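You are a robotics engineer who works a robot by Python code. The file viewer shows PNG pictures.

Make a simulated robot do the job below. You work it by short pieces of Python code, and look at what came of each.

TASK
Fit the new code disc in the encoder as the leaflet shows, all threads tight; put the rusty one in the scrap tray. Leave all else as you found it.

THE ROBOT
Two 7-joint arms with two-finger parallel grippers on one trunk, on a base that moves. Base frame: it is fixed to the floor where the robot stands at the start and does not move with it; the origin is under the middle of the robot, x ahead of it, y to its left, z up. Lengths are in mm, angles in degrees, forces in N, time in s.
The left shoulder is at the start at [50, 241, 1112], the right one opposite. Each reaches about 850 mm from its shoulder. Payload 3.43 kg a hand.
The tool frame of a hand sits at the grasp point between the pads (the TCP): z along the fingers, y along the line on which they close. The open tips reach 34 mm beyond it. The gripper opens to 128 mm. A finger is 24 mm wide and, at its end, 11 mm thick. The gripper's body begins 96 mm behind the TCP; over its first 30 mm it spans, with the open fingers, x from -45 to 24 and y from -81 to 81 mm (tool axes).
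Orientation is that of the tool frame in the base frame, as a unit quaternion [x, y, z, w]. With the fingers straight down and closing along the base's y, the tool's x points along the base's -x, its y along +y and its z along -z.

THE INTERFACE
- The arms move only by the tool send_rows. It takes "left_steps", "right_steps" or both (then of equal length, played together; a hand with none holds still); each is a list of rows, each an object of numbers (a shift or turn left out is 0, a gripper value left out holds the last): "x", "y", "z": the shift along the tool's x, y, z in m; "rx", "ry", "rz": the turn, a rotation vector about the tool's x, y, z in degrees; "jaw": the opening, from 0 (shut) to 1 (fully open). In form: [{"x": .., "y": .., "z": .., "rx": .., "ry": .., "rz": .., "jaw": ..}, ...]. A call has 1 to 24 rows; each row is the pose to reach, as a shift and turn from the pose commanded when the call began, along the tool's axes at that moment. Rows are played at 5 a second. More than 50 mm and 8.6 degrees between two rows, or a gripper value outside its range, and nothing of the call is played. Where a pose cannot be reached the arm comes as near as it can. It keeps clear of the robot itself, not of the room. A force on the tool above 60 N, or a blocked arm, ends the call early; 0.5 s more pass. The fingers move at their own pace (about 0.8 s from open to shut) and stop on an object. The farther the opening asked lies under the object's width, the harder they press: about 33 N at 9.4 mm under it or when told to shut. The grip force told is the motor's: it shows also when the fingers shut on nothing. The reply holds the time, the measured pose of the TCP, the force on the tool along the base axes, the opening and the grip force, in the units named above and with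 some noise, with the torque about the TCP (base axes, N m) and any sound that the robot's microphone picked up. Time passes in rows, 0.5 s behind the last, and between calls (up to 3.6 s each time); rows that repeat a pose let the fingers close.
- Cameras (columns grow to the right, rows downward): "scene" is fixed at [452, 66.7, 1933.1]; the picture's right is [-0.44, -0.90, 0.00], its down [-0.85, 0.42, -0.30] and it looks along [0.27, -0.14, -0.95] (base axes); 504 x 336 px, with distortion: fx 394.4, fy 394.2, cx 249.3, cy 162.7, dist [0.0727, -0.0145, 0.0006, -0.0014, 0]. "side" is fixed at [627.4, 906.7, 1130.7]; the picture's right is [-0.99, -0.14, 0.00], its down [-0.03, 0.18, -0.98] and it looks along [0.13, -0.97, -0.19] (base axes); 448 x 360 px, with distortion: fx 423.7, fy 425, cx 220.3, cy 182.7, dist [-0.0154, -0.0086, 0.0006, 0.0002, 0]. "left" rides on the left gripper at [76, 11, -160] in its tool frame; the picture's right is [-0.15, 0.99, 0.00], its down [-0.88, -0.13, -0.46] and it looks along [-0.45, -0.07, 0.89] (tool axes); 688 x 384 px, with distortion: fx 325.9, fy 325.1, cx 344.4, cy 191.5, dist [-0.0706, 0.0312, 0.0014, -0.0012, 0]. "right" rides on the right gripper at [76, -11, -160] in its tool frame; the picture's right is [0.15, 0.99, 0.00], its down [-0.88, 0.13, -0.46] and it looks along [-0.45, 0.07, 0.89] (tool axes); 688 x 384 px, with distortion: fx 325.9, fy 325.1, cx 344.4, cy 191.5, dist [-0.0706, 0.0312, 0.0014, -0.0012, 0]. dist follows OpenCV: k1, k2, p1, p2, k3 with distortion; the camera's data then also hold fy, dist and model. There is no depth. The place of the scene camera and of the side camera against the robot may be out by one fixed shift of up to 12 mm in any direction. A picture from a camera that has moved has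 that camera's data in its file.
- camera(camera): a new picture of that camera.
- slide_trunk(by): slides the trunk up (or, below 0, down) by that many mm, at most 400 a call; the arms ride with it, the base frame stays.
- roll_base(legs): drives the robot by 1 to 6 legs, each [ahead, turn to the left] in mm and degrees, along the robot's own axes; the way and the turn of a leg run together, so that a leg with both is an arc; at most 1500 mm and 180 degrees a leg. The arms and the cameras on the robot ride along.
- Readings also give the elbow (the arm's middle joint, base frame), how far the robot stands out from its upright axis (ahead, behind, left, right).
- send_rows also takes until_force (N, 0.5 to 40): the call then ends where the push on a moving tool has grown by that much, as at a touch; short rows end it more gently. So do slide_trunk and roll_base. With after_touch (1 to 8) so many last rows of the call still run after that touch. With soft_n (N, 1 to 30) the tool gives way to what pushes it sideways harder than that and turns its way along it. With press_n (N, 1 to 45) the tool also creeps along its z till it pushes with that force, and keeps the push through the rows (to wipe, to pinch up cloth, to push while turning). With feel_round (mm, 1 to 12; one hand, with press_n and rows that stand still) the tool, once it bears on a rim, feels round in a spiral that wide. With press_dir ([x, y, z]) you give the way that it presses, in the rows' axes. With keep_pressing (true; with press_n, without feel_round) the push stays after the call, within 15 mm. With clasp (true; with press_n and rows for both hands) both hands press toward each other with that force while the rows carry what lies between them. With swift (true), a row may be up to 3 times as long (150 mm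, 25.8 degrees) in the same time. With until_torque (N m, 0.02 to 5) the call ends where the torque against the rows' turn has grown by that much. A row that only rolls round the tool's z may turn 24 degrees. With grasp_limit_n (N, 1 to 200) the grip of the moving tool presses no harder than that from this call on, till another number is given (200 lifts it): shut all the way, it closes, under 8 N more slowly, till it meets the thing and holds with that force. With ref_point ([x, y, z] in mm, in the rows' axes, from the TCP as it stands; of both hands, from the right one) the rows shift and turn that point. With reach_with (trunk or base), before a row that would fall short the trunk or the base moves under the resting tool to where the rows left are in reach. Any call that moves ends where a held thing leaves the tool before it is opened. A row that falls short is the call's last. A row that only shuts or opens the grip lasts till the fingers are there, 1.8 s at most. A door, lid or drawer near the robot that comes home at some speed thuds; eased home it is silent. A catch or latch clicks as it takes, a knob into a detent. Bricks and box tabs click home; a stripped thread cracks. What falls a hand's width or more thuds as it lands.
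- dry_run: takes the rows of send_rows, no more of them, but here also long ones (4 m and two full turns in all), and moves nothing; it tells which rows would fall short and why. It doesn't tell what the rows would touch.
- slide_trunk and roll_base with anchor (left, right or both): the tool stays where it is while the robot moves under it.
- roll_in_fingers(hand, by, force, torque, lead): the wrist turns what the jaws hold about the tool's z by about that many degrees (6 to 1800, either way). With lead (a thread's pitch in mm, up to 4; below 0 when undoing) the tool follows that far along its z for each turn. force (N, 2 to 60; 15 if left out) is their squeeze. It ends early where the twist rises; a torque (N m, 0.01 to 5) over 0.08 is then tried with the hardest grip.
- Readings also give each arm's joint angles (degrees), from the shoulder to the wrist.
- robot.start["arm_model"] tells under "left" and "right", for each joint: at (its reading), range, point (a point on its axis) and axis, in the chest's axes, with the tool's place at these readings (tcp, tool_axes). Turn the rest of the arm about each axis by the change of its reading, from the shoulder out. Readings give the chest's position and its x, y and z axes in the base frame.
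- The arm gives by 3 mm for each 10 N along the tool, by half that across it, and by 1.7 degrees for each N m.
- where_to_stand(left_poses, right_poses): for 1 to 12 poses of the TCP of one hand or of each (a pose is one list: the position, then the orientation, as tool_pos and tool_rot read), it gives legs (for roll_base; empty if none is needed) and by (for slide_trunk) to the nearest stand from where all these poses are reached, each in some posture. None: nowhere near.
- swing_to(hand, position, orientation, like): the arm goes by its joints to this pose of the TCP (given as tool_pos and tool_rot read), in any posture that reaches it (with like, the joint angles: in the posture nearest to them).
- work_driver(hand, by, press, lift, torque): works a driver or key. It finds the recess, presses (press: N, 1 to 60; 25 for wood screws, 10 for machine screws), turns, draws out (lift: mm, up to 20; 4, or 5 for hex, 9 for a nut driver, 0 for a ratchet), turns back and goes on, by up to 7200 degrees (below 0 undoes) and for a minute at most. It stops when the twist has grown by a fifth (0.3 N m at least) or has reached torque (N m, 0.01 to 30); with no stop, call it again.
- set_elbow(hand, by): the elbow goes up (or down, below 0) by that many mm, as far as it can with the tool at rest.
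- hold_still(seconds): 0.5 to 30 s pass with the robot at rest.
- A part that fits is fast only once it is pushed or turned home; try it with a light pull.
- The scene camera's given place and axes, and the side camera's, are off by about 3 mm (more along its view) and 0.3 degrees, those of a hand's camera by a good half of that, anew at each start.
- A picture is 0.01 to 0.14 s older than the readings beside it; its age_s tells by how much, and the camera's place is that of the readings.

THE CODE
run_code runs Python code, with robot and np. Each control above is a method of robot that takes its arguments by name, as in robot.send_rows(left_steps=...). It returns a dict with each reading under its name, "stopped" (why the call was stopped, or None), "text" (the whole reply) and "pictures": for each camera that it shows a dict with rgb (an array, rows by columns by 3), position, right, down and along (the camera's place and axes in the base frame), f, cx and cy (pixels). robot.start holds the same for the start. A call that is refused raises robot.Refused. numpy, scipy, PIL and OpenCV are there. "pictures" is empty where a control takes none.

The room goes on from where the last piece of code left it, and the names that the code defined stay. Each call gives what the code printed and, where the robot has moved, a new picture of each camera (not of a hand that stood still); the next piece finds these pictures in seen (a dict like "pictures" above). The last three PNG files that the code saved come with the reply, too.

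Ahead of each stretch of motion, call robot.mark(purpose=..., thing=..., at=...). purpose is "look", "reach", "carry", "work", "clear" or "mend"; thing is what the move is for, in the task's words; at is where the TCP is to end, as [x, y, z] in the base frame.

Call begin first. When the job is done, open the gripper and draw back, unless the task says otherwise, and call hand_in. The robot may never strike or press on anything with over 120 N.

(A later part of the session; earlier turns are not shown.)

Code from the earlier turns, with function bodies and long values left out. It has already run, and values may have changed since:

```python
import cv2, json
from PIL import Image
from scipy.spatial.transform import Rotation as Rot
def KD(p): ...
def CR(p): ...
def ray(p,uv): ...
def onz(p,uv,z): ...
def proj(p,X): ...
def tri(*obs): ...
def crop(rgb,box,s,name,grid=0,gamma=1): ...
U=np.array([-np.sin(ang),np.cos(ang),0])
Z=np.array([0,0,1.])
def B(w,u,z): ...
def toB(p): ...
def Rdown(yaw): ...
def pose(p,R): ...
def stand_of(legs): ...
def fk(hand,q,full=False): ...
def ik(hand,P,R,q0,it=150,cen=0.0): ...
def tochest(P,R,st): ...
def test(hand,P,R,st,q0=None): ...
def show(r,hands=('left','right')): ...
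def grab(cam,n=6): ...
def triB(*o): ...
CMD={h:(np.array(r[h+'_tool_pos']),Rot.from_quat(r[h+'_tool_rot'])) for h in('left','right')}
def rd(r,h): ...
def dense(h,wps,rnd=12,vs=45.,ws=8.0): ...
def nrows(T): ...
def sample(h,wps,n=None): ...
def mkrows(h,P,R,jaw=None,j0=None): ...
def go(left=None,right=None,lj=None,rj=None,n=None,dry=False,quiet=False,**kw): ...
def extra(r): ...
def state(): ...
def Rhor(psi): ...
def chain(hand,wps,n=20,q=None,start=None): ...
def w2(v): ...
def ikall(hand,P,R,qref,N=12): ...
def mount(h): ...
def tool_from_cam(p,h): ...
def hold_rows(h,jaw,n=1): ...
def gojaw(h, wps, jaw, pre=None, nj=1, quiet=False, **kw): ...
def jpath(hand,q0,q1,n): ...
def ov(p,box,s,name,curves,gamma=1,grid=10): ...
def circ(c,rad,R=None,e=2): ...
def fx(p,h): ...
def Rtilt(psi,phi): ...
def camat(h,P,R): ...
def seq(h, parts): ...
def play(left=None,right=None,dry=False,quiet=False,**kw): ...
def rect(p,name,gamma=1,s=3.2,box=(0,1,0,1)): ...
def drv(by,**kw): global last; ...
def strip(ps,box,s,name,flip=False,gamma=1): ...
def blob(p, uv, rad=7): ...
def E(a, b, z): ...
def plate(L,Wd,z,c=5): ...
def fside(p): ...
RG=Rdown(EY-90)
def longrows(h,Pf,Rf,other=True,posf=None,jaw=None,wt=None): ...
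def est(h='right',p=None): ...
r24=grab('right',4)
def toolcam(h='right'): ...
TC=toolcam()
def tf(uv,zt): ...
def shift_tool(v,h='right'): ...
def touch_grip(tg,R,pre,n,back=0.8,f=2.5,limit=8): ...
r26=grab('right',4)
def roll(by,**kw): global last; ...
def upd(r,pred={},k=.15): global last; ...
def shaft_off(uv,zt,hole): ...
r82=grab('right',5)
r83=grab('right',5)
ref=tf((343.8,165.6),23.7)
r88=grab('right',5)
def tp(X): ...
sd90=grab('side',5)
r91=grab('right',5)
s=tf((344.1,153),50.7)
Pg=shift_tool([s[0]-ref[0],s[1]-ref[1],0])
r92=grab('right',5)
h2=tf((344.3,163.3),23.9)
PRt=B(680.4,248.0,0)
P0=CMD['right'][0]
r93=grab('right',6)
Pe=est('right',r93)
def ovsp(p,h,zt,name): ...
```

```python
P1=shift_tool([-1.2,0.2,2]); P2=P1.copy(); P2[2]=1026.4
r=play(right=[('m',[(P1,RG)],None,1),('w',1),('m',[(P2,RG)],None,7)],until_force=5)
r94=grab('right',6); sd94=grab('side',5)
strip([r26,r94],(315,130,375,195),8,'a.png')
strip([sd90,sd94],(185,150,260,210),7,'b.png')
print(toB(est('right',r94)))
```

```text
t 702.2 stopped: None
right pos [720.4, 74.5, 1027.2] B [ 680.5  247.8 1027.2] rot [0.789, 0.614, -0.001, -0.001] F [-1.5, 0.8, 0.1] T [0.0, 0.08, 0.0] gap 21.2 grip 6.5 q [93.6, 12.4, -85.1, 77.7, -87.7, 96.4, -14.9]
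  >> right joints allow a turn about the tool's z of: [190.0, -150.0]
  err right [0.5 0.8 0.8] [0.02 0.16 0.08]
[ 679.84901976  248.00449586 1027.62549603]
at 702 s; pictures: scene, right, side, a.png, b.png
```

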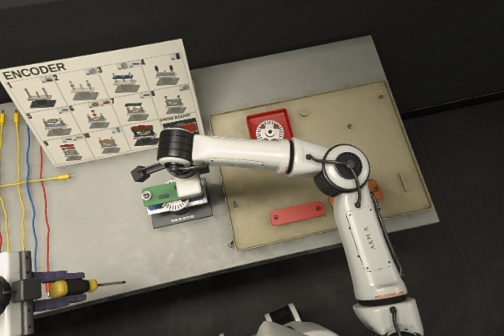

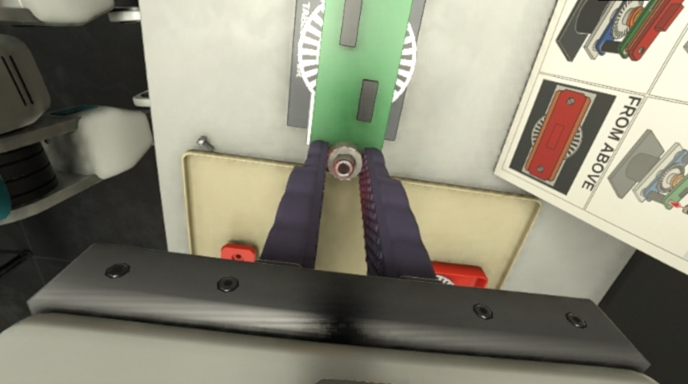

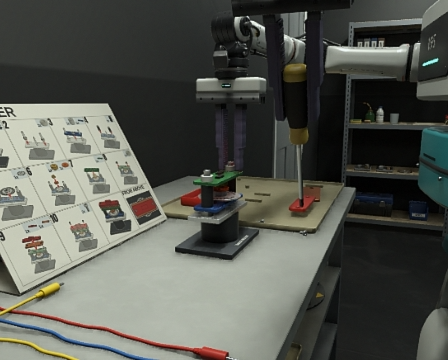

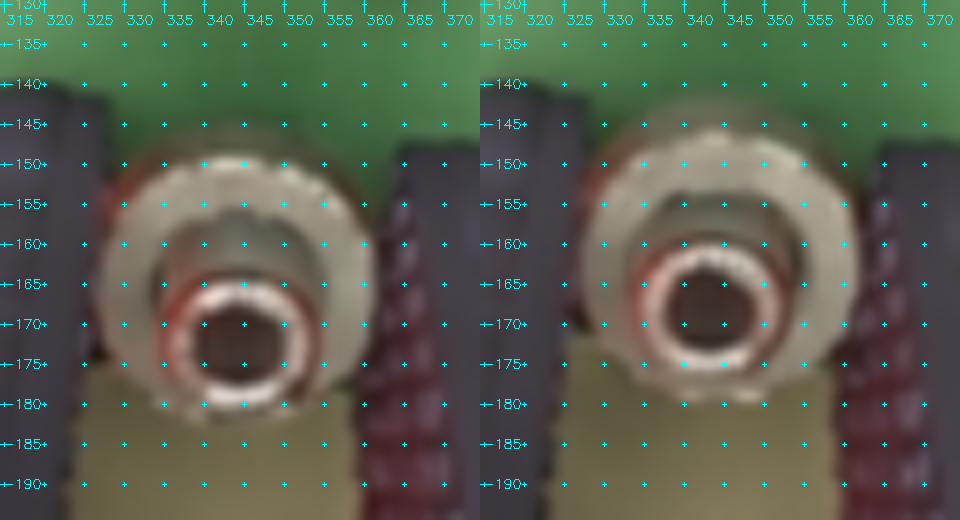

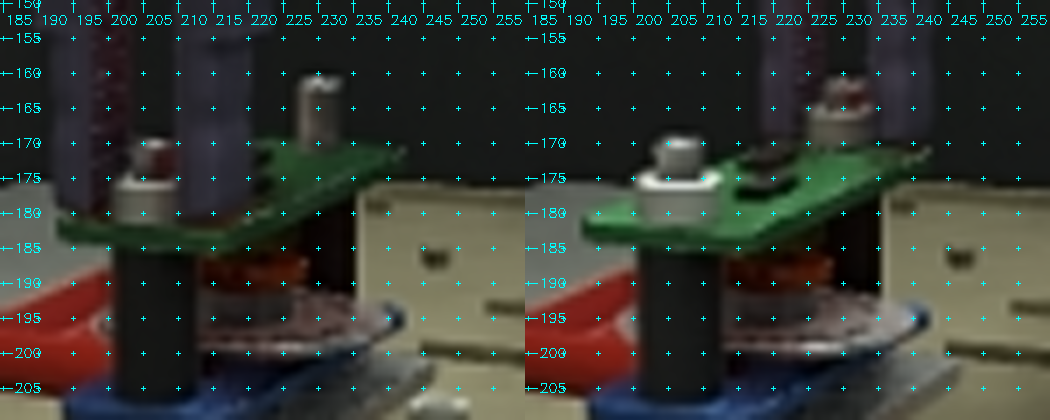

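```python
sc95=grab('scene',6)
crop(sc95['rgb'],(255,165,415,245),7,'a.png',10)
crop(r82['rgb'],(115,115,235,260),6,'b.png',10)
crop(r83['rgb'],(80,135,200,260),6,'c.png',10)
for n in ['r18','r19','r20','r22','r23','r24','r25']:
    print(n,toB(tool_from_cam(globals()[n],'right')[0]).round(0))
```

```text
r18 [532. 192. 946.]
r19 [533. 194. 914.]
r20 [532. 192. 927.]
r22 [622. 176. 950.]
r23 [623. 178. 901.]
r24 [ 600. -203.  945.]
r25 [ 679.  250. 1057.]
at 702 s; pictures: a.png, b.png, c.png
```

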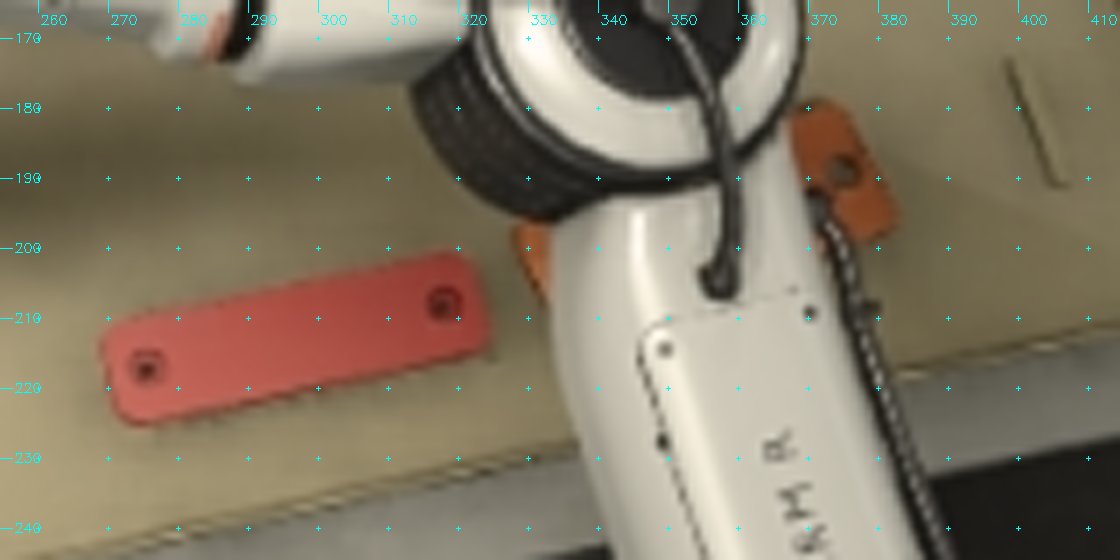

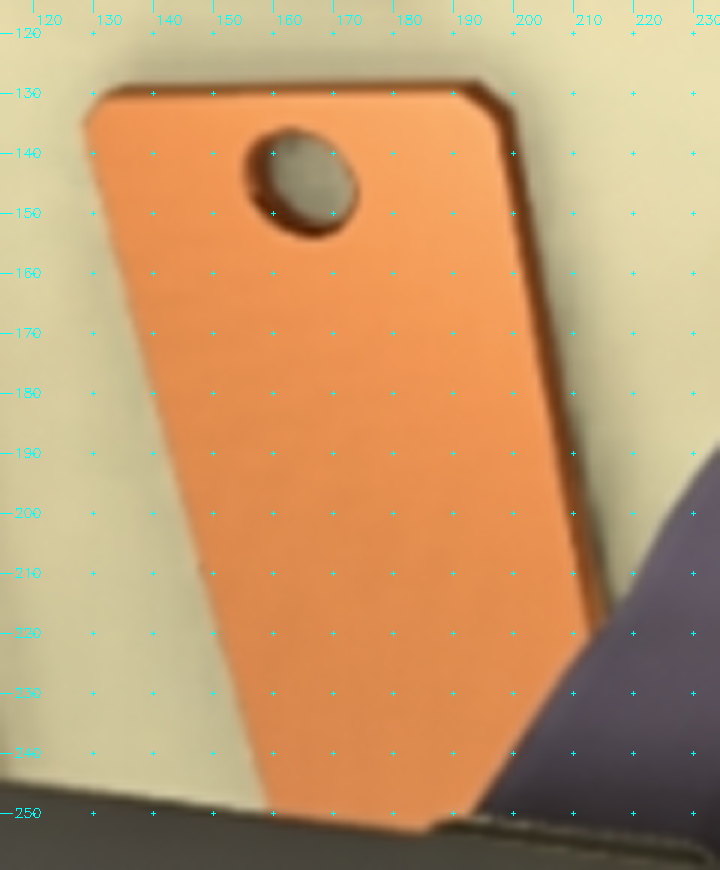

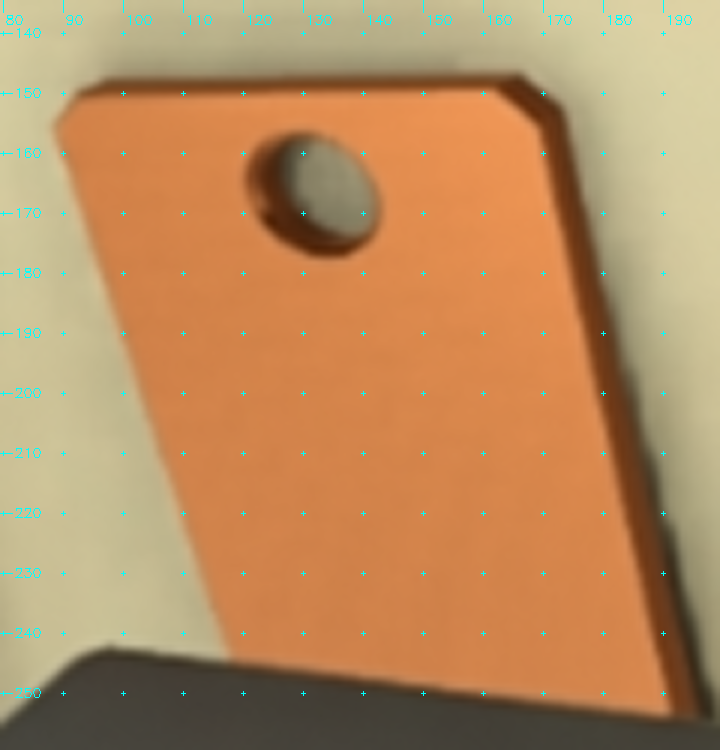

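```python
a,b=fx(r82,'right'),fx(r83,'right')
print(triB((a,(164.6,145)),(b,(131.8,166.9)))[1:])
for z in (870,871):
    print(z,toB(onz(a,(164.6,145),z)).round(1),toB(onz(b,(131.8,166.9),z)).round(1))
# edges
print('left edge',toB(onz(a,(128.5,135),870)).round(1),toB(onz(a,(159,249),878)).round(1),'|',toB(onz(b,(88.5,155.5),870)).round(1),toB(onz(b,(118,244),875.5)).round(1))
print('right edge',toB(onz(a,(197.3,136),870)).round(1),toB(onz(a,(212.5,220),875.5)).round(1),'|',toB(onz(b,(169.5,156),870)).round(1),toB(onz(b,(191.3,253),876)).round(1))
Image.fromarray(np.clip(r24['rgb'],0,255).astype('uint8')).resize((1376,768),Image.BICUBIC).save('a.png')
print(tool_from_cam(r24,'right')[1].as_quat())
```

```text
(array([586.3, -99.6, 879. ]), [0.4, 0.4])
870 [ 581.3 -103.1  870. ] [ 580.6 -104.5  870. ]
871 [ 581.8 -102.7  871. ] [ 581.2 -104.   871. ]
left edge [554.2 -98.8 870. ] [ 570.1 -198.7  878. ] | [ 553.1 -100.2  870. ] [ 564.4 -165.6  875.5]
right edge [607.  -92.4 870. ] [ 617.8 -162.6  875.5] | [606.5 -93.3 870. ] [ 617.9 -165.   876. ]
[ 0.78880246  0.61290624  0.03636472 -0.02853467]
at 702 s; pictures: a.png
```

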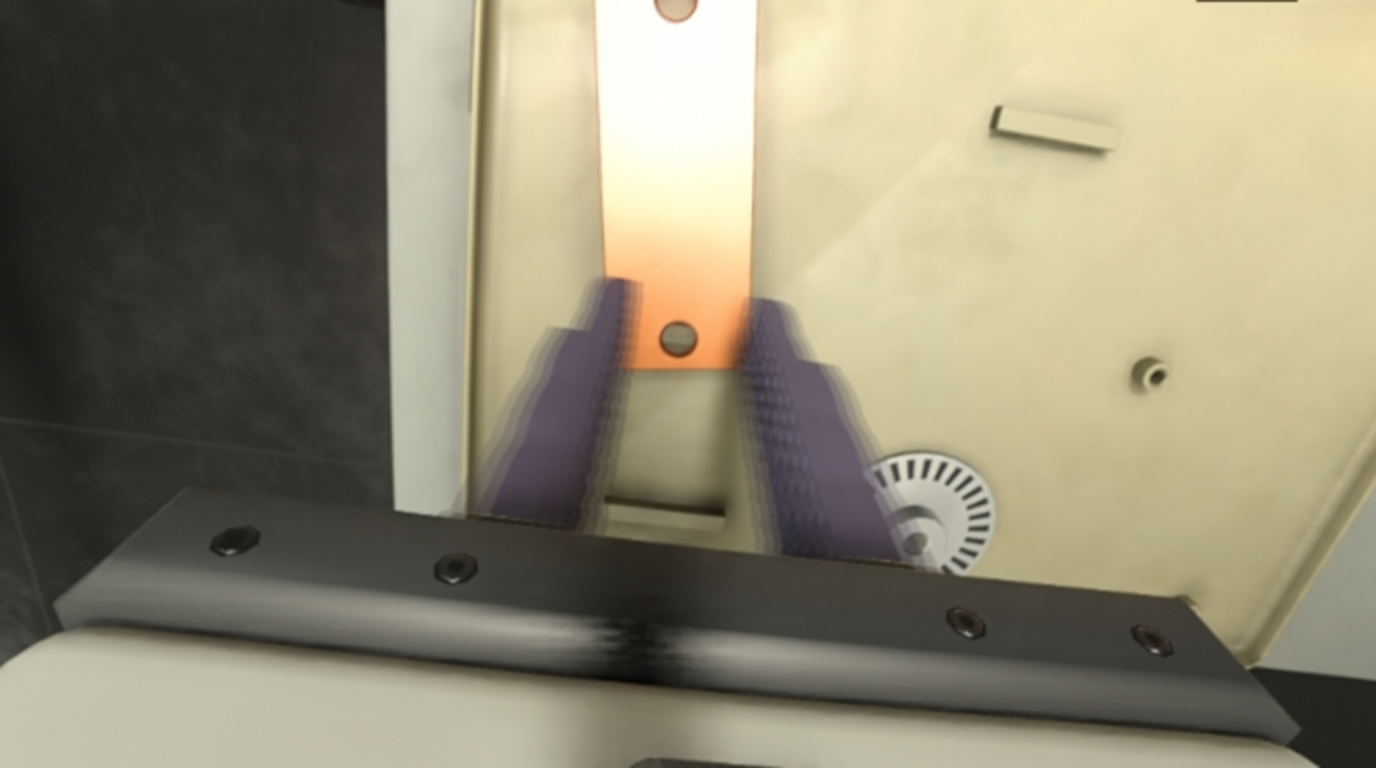

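```python
P0=CMD['right'][0].copy()
RK=Rdown(-95.3)*Rot.from_euler('y',-3.6,degrees=True)
GK=B(591.5,-170,874.8)   # top face, 10 mm toward the rib from the middle
Ph=GK-RK.apply([0,0,62])
robot.mark(purpose='clear',thing='second grey spacer',at=list(map(float,P0+Z*36)))
r=play(right=[('m',[(P0-Z*0.3,RG)],34,1),('w',1)],quiet=True)
robot.mark(purpose='reach',thing='gasket',at=list(map(float,GK-RK.apply([0,0,25]))))
r=play(right=[('m',[(P0+Z*36,RG,.6)],34),('m',[(B(665,170,1060),RG,.9),(B(600,-130,975),RK,.9),(Ph,RK,.7)],68),('w',2)],grasp_limit_n=200)
r95=grab('right',6); sd95=grab('side',5)
crop(r95['rgb'],(290,20,410,240),5,'a.png',5)
strip([sd94,sd95],(185,150,260,210),7,'b.png')
print(toB(est('right',r95)))
```

```text
t 706.4 stopped: None
right pos [529.7, -307.3, 935.1] B [ 588.6 -169.   935.1] rot [0.74, 0.672, -0.023, 0.021] F [-1.0, -0.1, 0.0] T [-0.01, -0.03, 0.0] gap 67.9 grip 0.0 q [78.2, 88.5, -86.5, 120.7, -97.5, 84.9, -56.5]
  >> right joints allow a turn about the tool's z of: [220.0, -110.0]
  err right [-2.3 -2.8 -1.6] [ 0.03 -0.01 -0.21]
[ 588.57456104 -168.52174596  935.12718693]
at 706 s; pictures: scene, right, side, a.png, b.png
```

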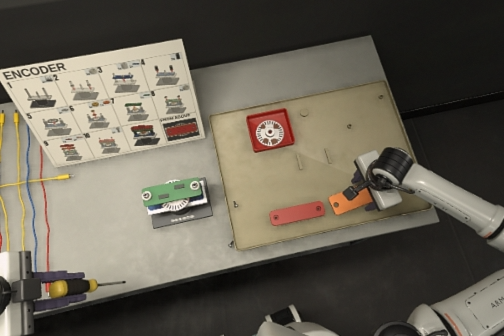

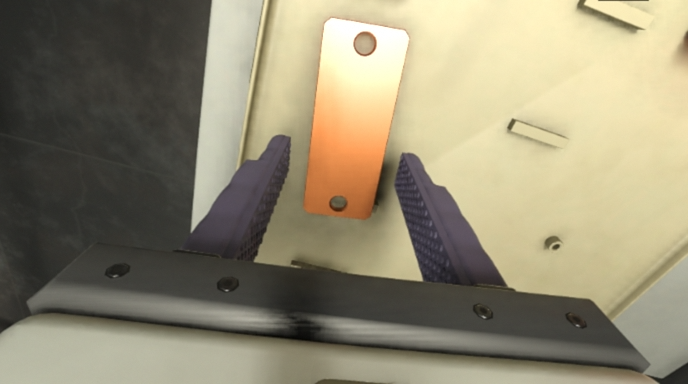

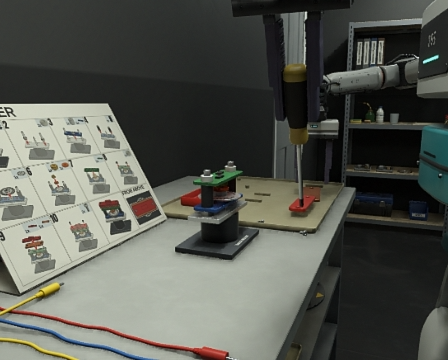

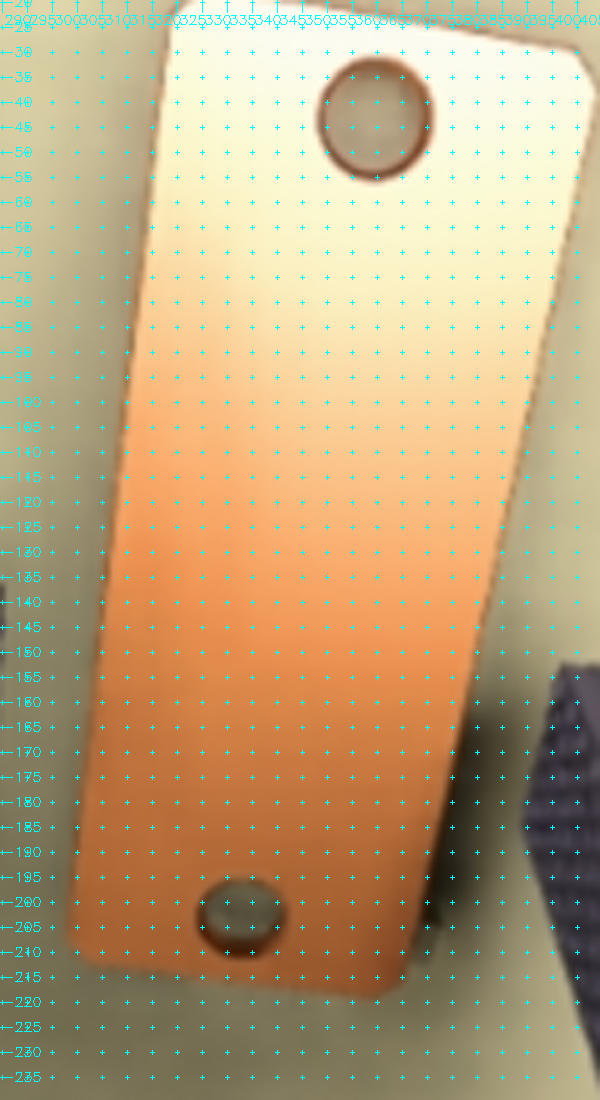

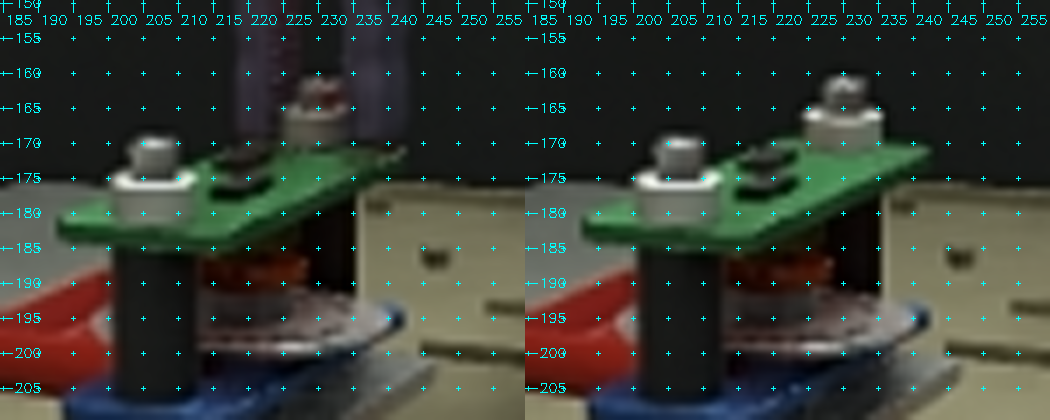

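```python
from scipy.optimize import least_squares
from scipy import ndimage as ndi
def edgepts(p,chan,a,b,n=25,half=4):
    img=chan(p['rgb']); a=np.array(a,float); b=np.array(b,float); d=(b-a)/np.linalg.norm(b-a); nn=np.array([-d[1],d[0]]); out=[]
    t=np.linspace(-half,half,int(half*20)+1)
    for s in np.linspace(0,1,n):
        c=a+(b-a)*s; P=c+t[:,None]*nn; v=ndi.map_coordinates(img,[P[:,1],P[:,0]],order=3); g=np.abs(np.gradient(ndi.gaussian_filter1d(v,4)))
        out.append(c+t[np.argmax(g)]*nn)
    return np.array(out)
lum=lambda a:a[...,0]
def fitplate(hl,hr,eL,eR,Wd=None,z0=60):
    def res(x):
        R=Rot.from_euler('xyz',x[3:6],degrees=True); c=x[:3]; n=R.apply([0,0,1]); o=[]
        def loc(uv):
            oo,d=ray(TC,uv); X=oo+d*((c-oo)@n)/(d@n); return R.inv().apply(X-c)
        o+=list((loc(hl)-[58,0,0])[:2]*3)+list((loc(hr)-[-58,0,0])[:2]*3)
        o+=[loc(e)[1]+x[6]/2 for e in eL]+[loc(e)[1]-x[6]/2 for e in eR]
        o+=[x[3]*.5]
        if Wd: o+=[(x[6]-Wd)*5]
        return np.array(o)
    s=least_squares(res,[0,0,z0,0,0,0,54],loss='soft_l1',f_scale=.3); return s.x.round(2),np.abs(s.fun).mean().round(2)
eL=edgepts(r95,lum,(323.5,35),(304,202),half=3); eR=edgepts(r95,lum,(407.5,45),(372,208),half=3)
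print(fitplate((364.7,43.5),(338,202.8),eL,eR)); print(fitplate((364.7,43.5),(338,202.8),eL,eR,54))
for z in (58,60,62,64): 
    a,b=tf((364.7,43.5),z),tf((338,202.8),z); print(a.round(1),b.round(1),np.linalg.norm(a-b).round(1))
```

```text
(array([11.06,  2.74, 61.88, -0.08, -0.11,  0.25, 53.26]), np.float64(0.13))
(array([10.9 ,  2.89, 63.86,  0.22, -1.69,  0.34, 53.93]), np.float64(0.17))
[69.2  2.8 58. ] [-44.8   2.   58. ] 114.0
[69.1  2.9 60. ] [-46.    2.2  60. ] 115.1
[69.1  3.1 62. ] [-47.1   2.3  62. ] 116.1
[69.   3.2 64. ] [-48.2   2.4  64. ] 117.2
at 706 s; pictures: none, as the robot has not moved
```

```python
Pe=est('right',r95)
Pg=Pe+RK.apply([3,2.7,37.6]); Pg=Pg+0.6*(CMD['right'][0]-Pe)*[1,1,0]; print(toB(Pg),toB(CMD['right'][0]),toB(Pe))
RK2=RK*Rot.from_euler('z',0.2,degrees=True)
robot.mark(purpose='reach',thing='gasket',at=list(map(float,Pg)))
r=play(right=[('m',[(Pg+Z*12,RK2,.4),(Pg,RK2,.2)],64)],until_force=4)
r96=grab('right',6)
eL=edgepts(r96,lum,(323.5,35),(304,202),half=3)
Image.fromarray(np.clip(r96['rgb'],0,255).astype('uint8')).resize((1376,768),Image.BICUBIC).save('a.png')
print(toB(est('right',r96)))
```

```text
[ 592.12977317 -166.57389923  897.41301039] [ 590.21432688 -167.00660996  936.20436001] [ 588.57456104 -168.52174596  935.12718693]
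t 708.3 stopped: None
right pos [533.9, -306.7, 898.6] B [ 592.5 -167.4  898.6] rot [0.74, 0.672, -0.023, 0.021] F [-0.1, -1.2, 3.0] T [-0.01, 0.07, 0.02] gap 64.0 grip 0.0 q [73.9, 86.4, -89.2, 118.6, -101.3, 79.1, -55.6]
  >> right joints allow a turn about the tool's z of: [220.0, -110.0]
  err right [ 0.4 -0.8  1.2] [ 0.03 -0.   -0.01]
[ 592.06311118 -167.60574134  898.50975345]
at 708 s; pictures: scene, right, side, a.png
```

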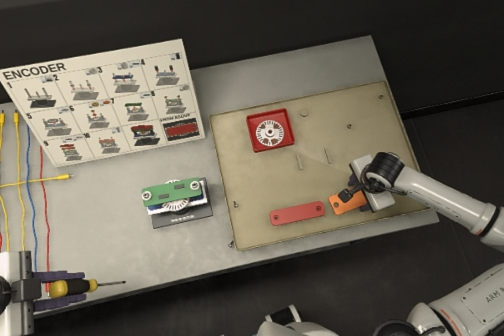

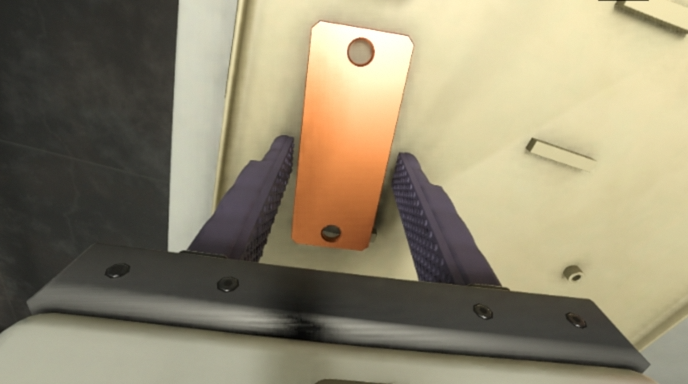

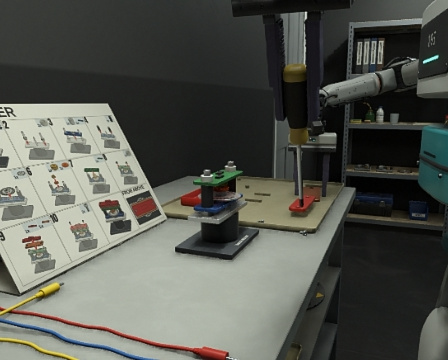

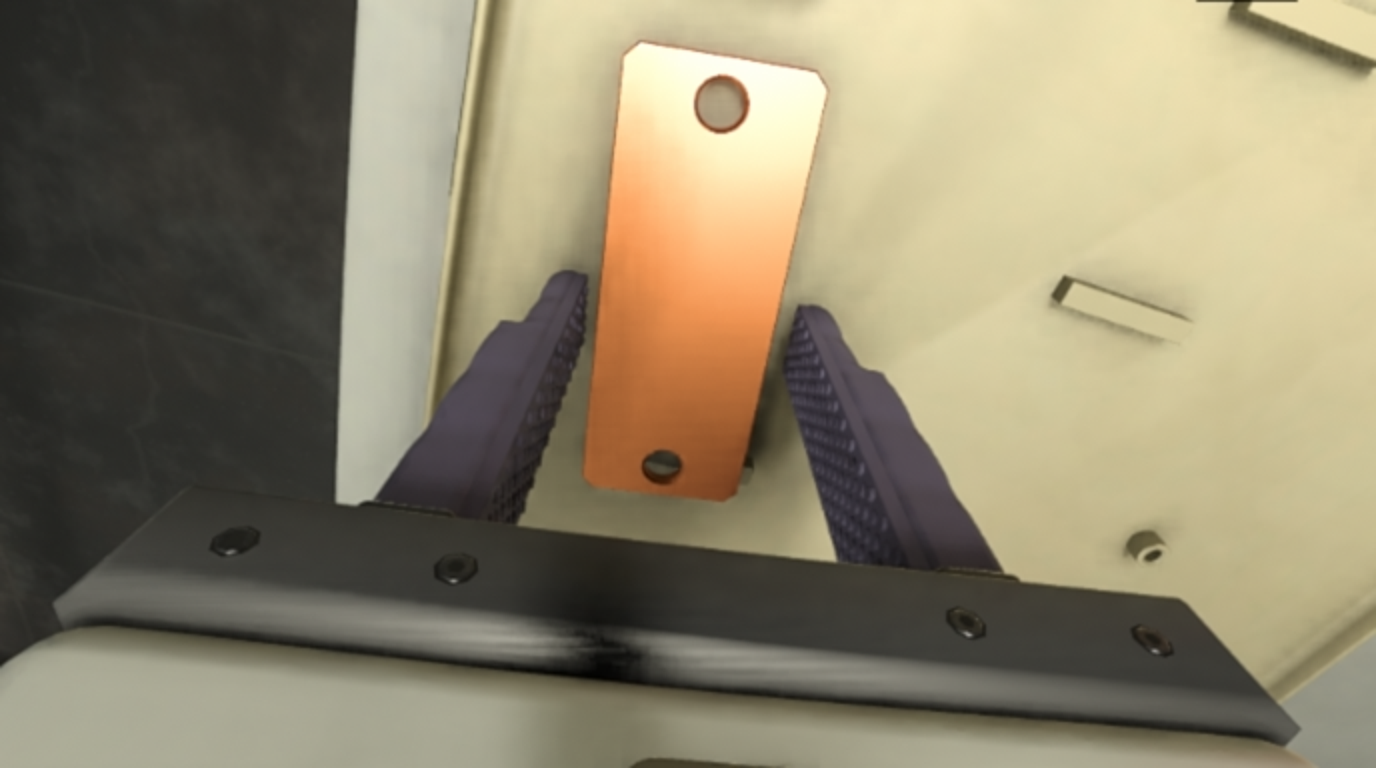

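```python
def holec(p,c,rad,chan=lum):
    img=chan(p['rgb']); pts=[]
    for a in np.linspace(0,2*np.pi,36,endpoint=False):
        t=np.linspace(.75,1.35,61); d=np.array([np.cos(a)*rad[0],np.sin(a)*rad[1]]); P=np.array(c)+t[:,None]*d
        v=ndi.map_coordinates(img,[P[:,1],P[:,0]],order=3); g=np.gradient(ndi.gaussian_filter1d(v,2)); pts.append(P[np.argmax(g)])
    return np.array(cv2.fitEllipse(np.array(pts,'float32'))[0])
def gask(p,hl=(360.7,51.8),hr=(331,233.3),dx=0):
    hl=holec(p,hl,(13.5,14.5)); hr=holec(p,hr,(10,8.5))
    eL=edgepts(p,lum,(311+dx,35),(302+dx,125),half=3); eR=edgepts(p,lum,(412.5+dx,52),(393+dx,140),half=3)
    print(hl.round(1),hr.round(1),fitplate(hl,hr,eL,eR,53.3,25)); return hl,hr
gask(r96)
P1=shift_tool([0,-1.0,-1.0])
r=play(right=[('m',[(P1,RK2)],None,1),('j',0),('w',4)],grasp_limit_n=4)
r97=grab('right',6); gask(r97,(361.7,51.8),(332,233.3),1)
```

```text
[360.3  51.7] [330.4 233. ] (array([ 7.95, -1.34, 24.46, -0.16, -0.37,  0.5 , 53.29]), np.float64(0.08))
t 710.4 stopped: None
right pos [533.6, -307.8, 899.5] B [ 592.5 -168.5  899.5] rot [0.74, 0.672, -0.023, 0.021] F [0.5, 0.6, -0.3] T [0.0, -0.03, 0.01] gap 54.1 grip 6.1 q [73.9, 86.5, -89.1, 118.8, -101.3, 79.1, -55.4]
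  >> right joints allow a turn about the tool's z of: [220.0, -110.0]
  err right [ 1.3 -1.6  0.7] [ 0.03 -0.   -0.01]
[362.6  52.9] [332.3 233.8] (array([ 7.540e+00, -1.000e-02,  2.437e+01, -1.100e-01, -3.600e-01,
        4.400e-01,  5.329e+01]), np.float64(0.08))
at 710 s; pictures: scene, right, side
```

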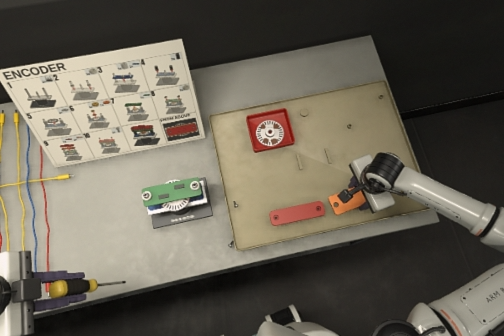

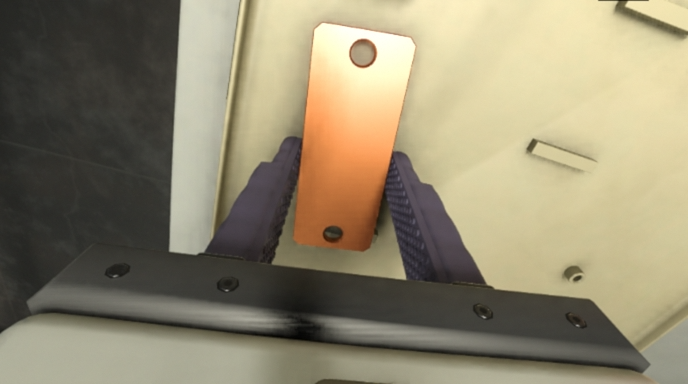

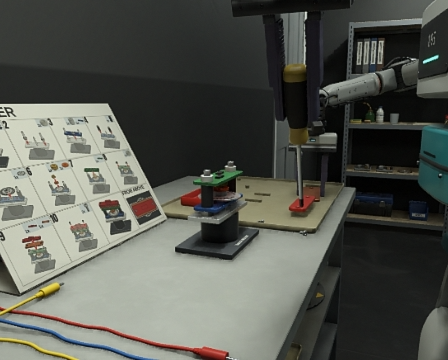

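```python
robot.mark(purpose='carry',thing='gasket',at=list(map(float,B(680.5,300,1033))))
P0=CMD['right'][0]
r=play(right=[('m',[(P0+Z*18,RK2)],None,3),('w',1)])
r98=grab('right',6); gask(r98,(362.6,52.9),(332.3,233.8),1)
print([(x['time_s'],x['right_finger_gap'],x['right_grasp_force']) for x in r98['rs']])
```

```text
t 711.3 stopped: None
right pos [533.5, -306.6, 914.9] B [ 592.1 -167.4  914.9] rot [0.74, 0.672, -0.023, 0.021] F [-0.3, -0.1, -2.2] T [-0.02, -0.01, 0.01] gap 54.1 grip 5.9 q [75.2, 87.2, -87.4, 119.7, -99.6, 81.8, -55.7]
  >> right joints allow a turn about the tool's z of: [220.0, -110.0]
  err right [ 0.5  0.  -2.1] [ 0.03 -0.   -0.01]
[362.6  52.9] [332.6 233.7] (array([ 7.540e+00,  8.000e-02,  2.451e+01, -1.000e-02, -3.800e-01,
        3.700e-01,  5.329e+01]), np.float64(0.07))
Traceback (most recent call last):
  File "code119", line 5, in <module>
    print([(x['time_s'],x['right_finger_gap'],x['right_grasp_force']) for x in r98['rs']])
            ~^^^^^^^^^^
KeyError: 'time_s'
at 711 s; pictures: scene, right, side
```

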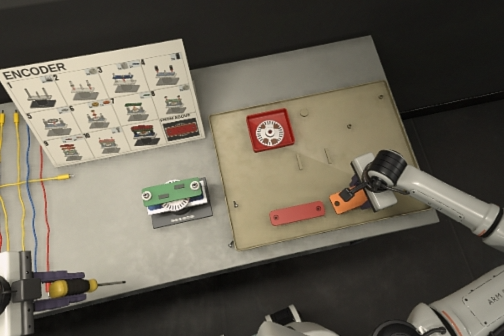

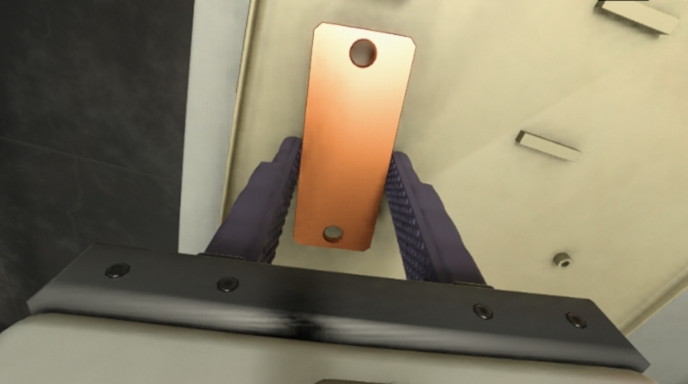

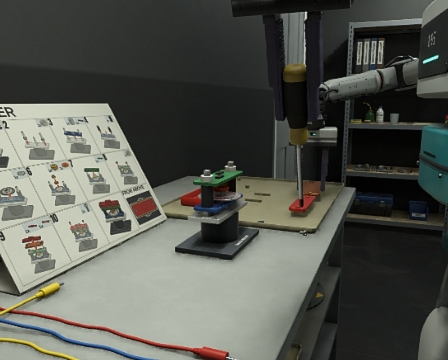

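```python
RGk=RG*Rot.from_euler('z',-0.3,degrees=True)*Rot.from_euler('y',0.3,degrees=True)
Pt=B(680.8,299.8,1049.5)
P0=CMD['right'][0]
r=play(right=[('m',[(P0+Z*25+U*8,RK2,.4),(B(640,20,985),RGk,.65),(B(672,130,1052),RGk,.65),(B(680,270,1062),RGk,.6),(B(680.8,299.8,1059),RGk,.4),(Pt,RGk,.25)]),('w',2)])
r99=grab('right',6); sd99=grab('side',5); Pe=est('right',r99); print(toB(Pe))
strip([r98,r99],(305,25,405,255),4,'a.png')
strip([sd99],(185,150,260,210),9,'b.png')
```

```text
t 716.2 stopped: None
right pos [734.0, 123.0, 1048.5] B [ 681.9  298.1 1048.5] rot [0.787, 0.617, 0.006, -0.001] F [0.4, -0.9, -0.7] T [-0.01, 0.0, -0.02] gap 54.1 grip 6.3 q [95.3, 2.8, -83.6, 67.2, -87.8, 97.5, -16.3]
  >> right joints allow a turn about the tool's z of: [190.0, -150.0]
  err right [ 1.1 -1.7 -1. ] [ 0.22 -0.4   0.19]
[ 681.22890339  299.54478513 1048.43985505]
at 716 s; pictures: scene, right, side, a.png, b.png
```

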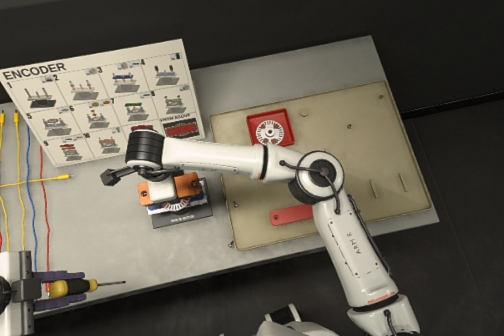

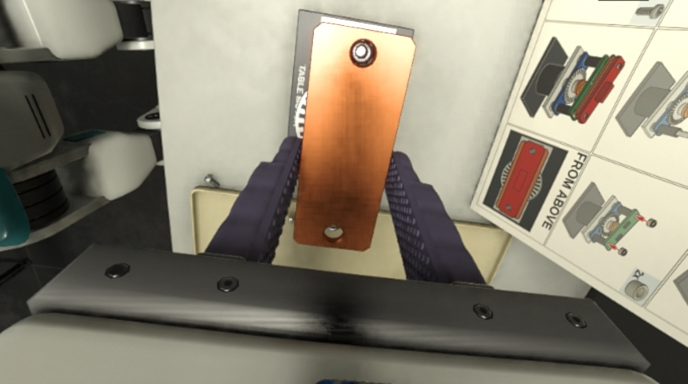

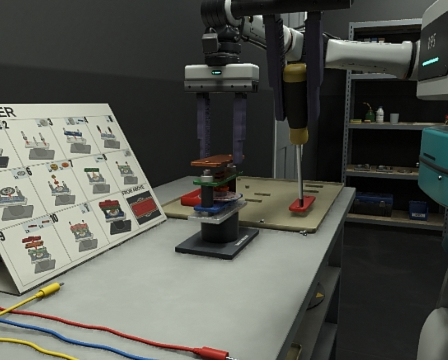

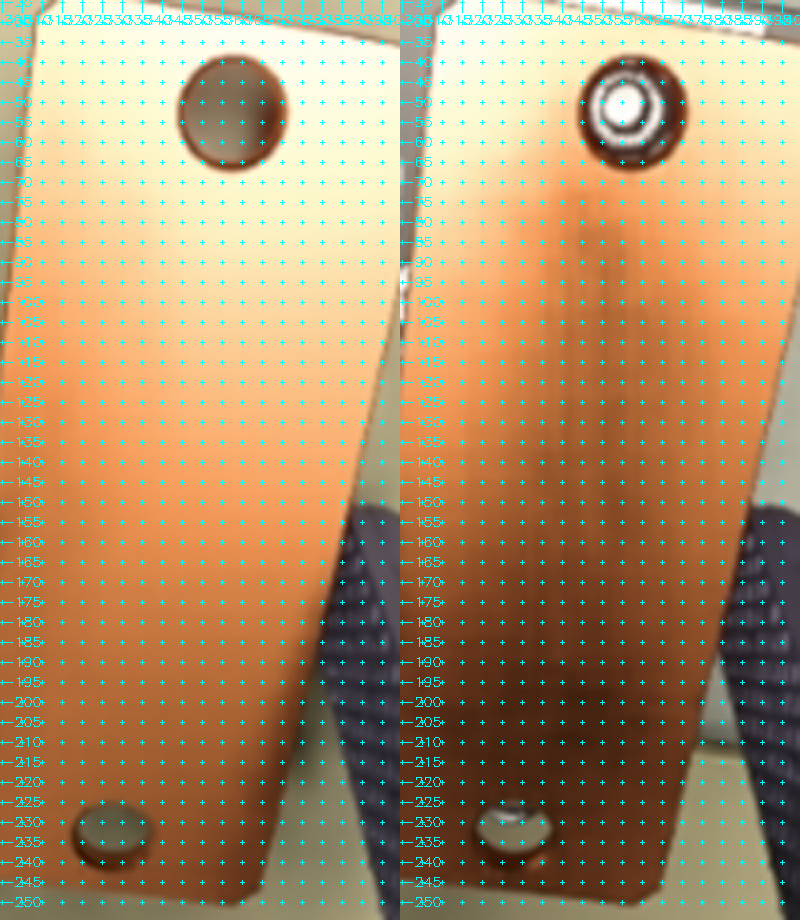

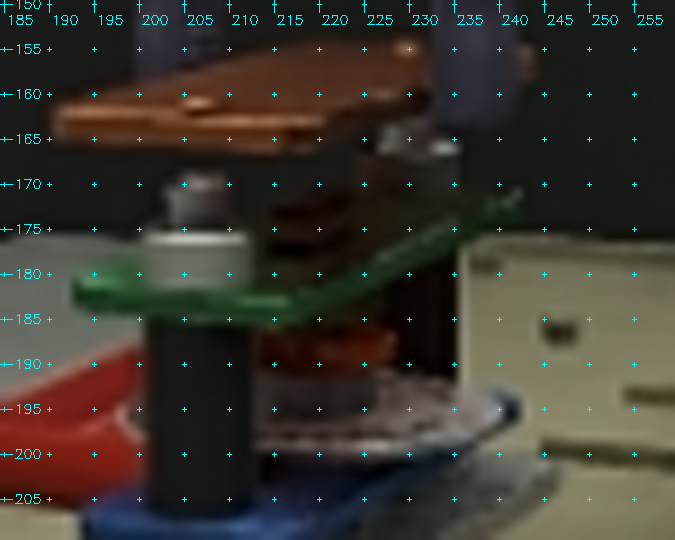

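```python
crop(r99['rgb'],(342,33,382,73),14,'a.png',5); crop(r99['rgb'],(312,212,352,252),14,'b.png',5)
pL=tf((361.1,51.5),34.5); hL=tf((362.6,52.9),24.8); hR=tf((332.6,233.7),24.2); pR=tf((332.5,224),34.5)
print(pL.round(1),hL.round(1),pR.round(1),hR.round(1))
```

```text
[65.6  0.1 34.5] [65.5  0.4 24.8] [-49.4  -0.8  34.5] [-50.5  -0.3  24.2]
at 716 s; pictures: a.png, b.png
```

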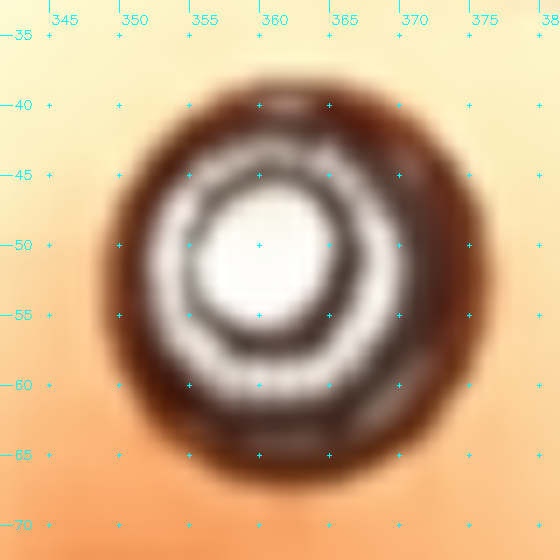

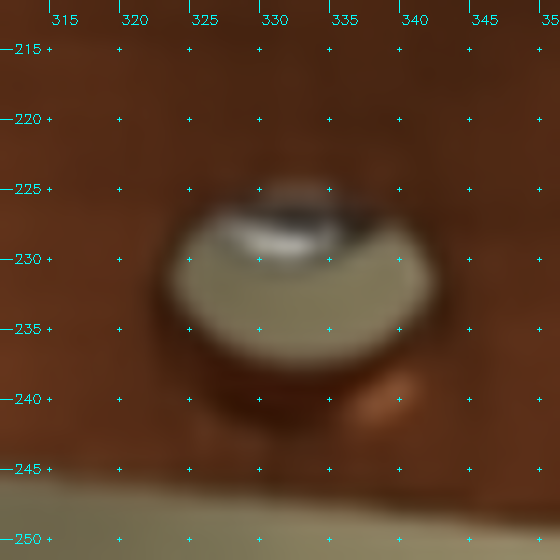

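```python
P2=shift_tool([0,-0.6,0]); P2[2]=1032.6
r=play(right=[('m',[(P2,CMD['right'][1])],None,5)],until_force=3.5)
r100=grab('right',6); sd100=grab('side',5); Pe=est('right',r100); print(toB(Pe))
strip([r99,r100],(305,25,405,255),4,'a.png')
strip([sd99,sd100],(185,150,260,210),7,'b.png')
```

```text
t 717.7 stopped: stopped in row 5 (right hand): the force on the tool changed by as much as was asked; the commanded pose now lies on the row's line, as far along as the tool got
right pos [733.2, 124.6, 1040.7] B [ 680.8  299.5 1040.7] rot [0.787, 0.617, 0.005, 0.0] F [0.0, -2.3, -0.6] T [-0.1, 0.0, 0.06] gap 54.1 grip 5.6 q [94.5, 2.9, -84.1, 67.7, -88.3, 96.8, -15.9]
  >> right joints allow a turn about the tool's z of: [190.0, -150.0]
  >> stopped in row 5 (right hand): the force on the tool changed by as much as was asked; the commanded pose now lies on the row's line, as far along as the tool got
  err right [0.2 0.2 8.1] [-0.01 -0.26  0.13]
[ 680.01476834  299.37930423 1039.91319456]
at 718 s; pictures: scene, right, side, a.png, b.png
```

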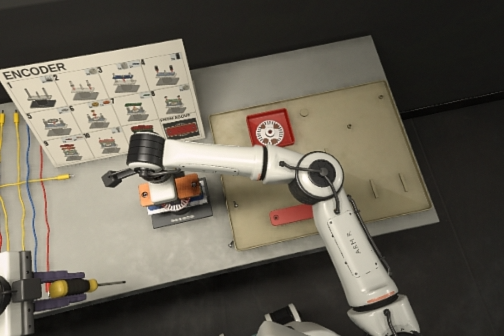

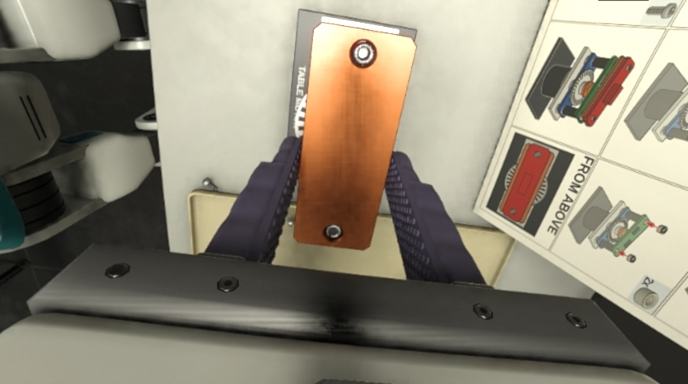

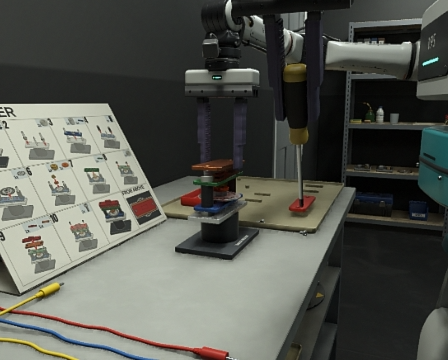

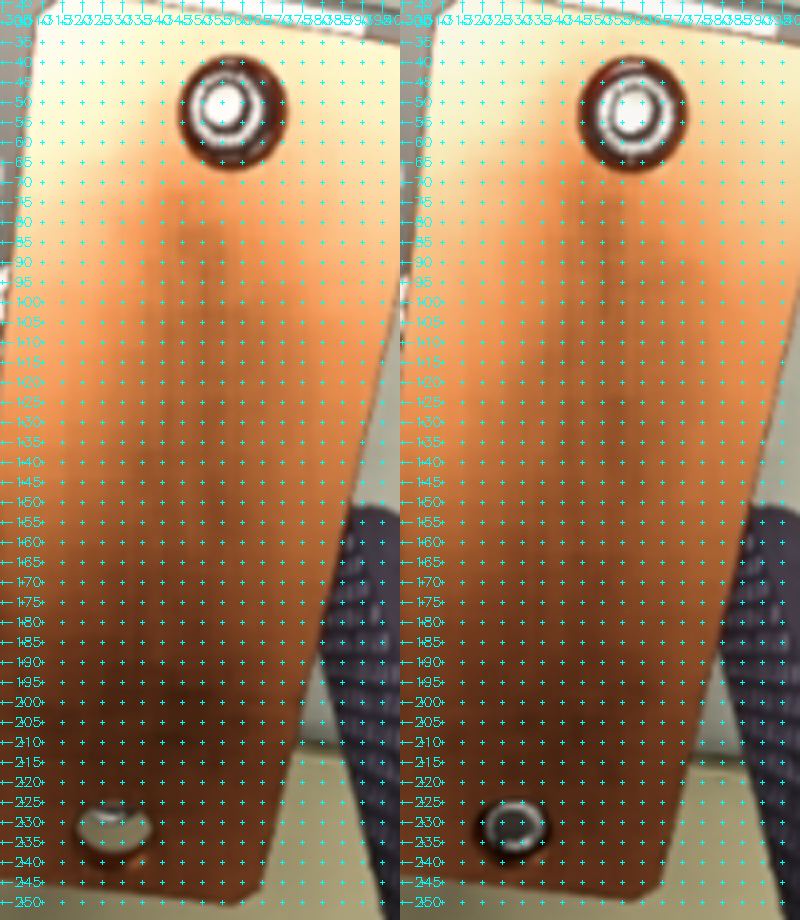

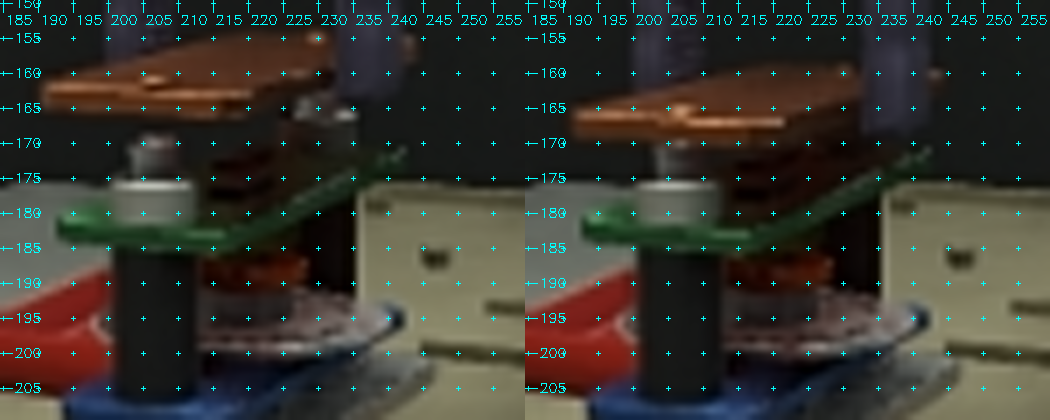

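```python
Rn=CMD['right'][1]*Rot.from_euler('y',-1.2,degrees=True)
# keep the plate's middle where it is while levelling
c=np.array([7.5,0,24]); Pn=CMD['right'][0]+CMD['right'][1].apply(c)-Rn.apply(c)-U*0.3
P2=Pn.copy(); P2[2]=1031
r=play(right=[('m',[(Pn-Z*1.5,Rn)],None,1),('m',[(P2,Rn)],None,4)],until_force=4.5)
r101=grab('right',6); sd101=grab('side',5); Pe=est('right',r101); print(toB(Pe))
strip([r100,r101],(305,25,405,255),4,'a.png')
strip([sd100,sd101],(185,150,260,210),7,'b.png')
```

```text
t 719.2 stopped: stopped in row 5 (right hand): the force on the tool changed by as much as was asked; the commanded pose now lies on the row's line, as far along as the tool got
right pos [733.2, 125.5, 1035.5] B [ 680.5  300.3 1035.5] rot [0.788, 0.615, -0.004, 0.006] F [0.4, -0.1, -0.3] T [-0.04, 0.01, -0.09] gap 54.1 grip 5.8 q [94.4, 1.8, -84.8, 66.4, -88.5, 97.3, -16.0]
  >> right joints allow a turn about the tool's z of: [190.0, -150.0]
  >> stopped in row 5 (right hand): the force on the tool changed by as much as was asked; the commanded pose now lies on the row's line, as far along as the tool got
  err right [0.  0.8 4.5] [-0.02 -0.16 -0.11]
[ 680.03110666  300.78657018 1035.40908452]
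at 719 s; pictures: scene, right, side, a.png, b.png
```

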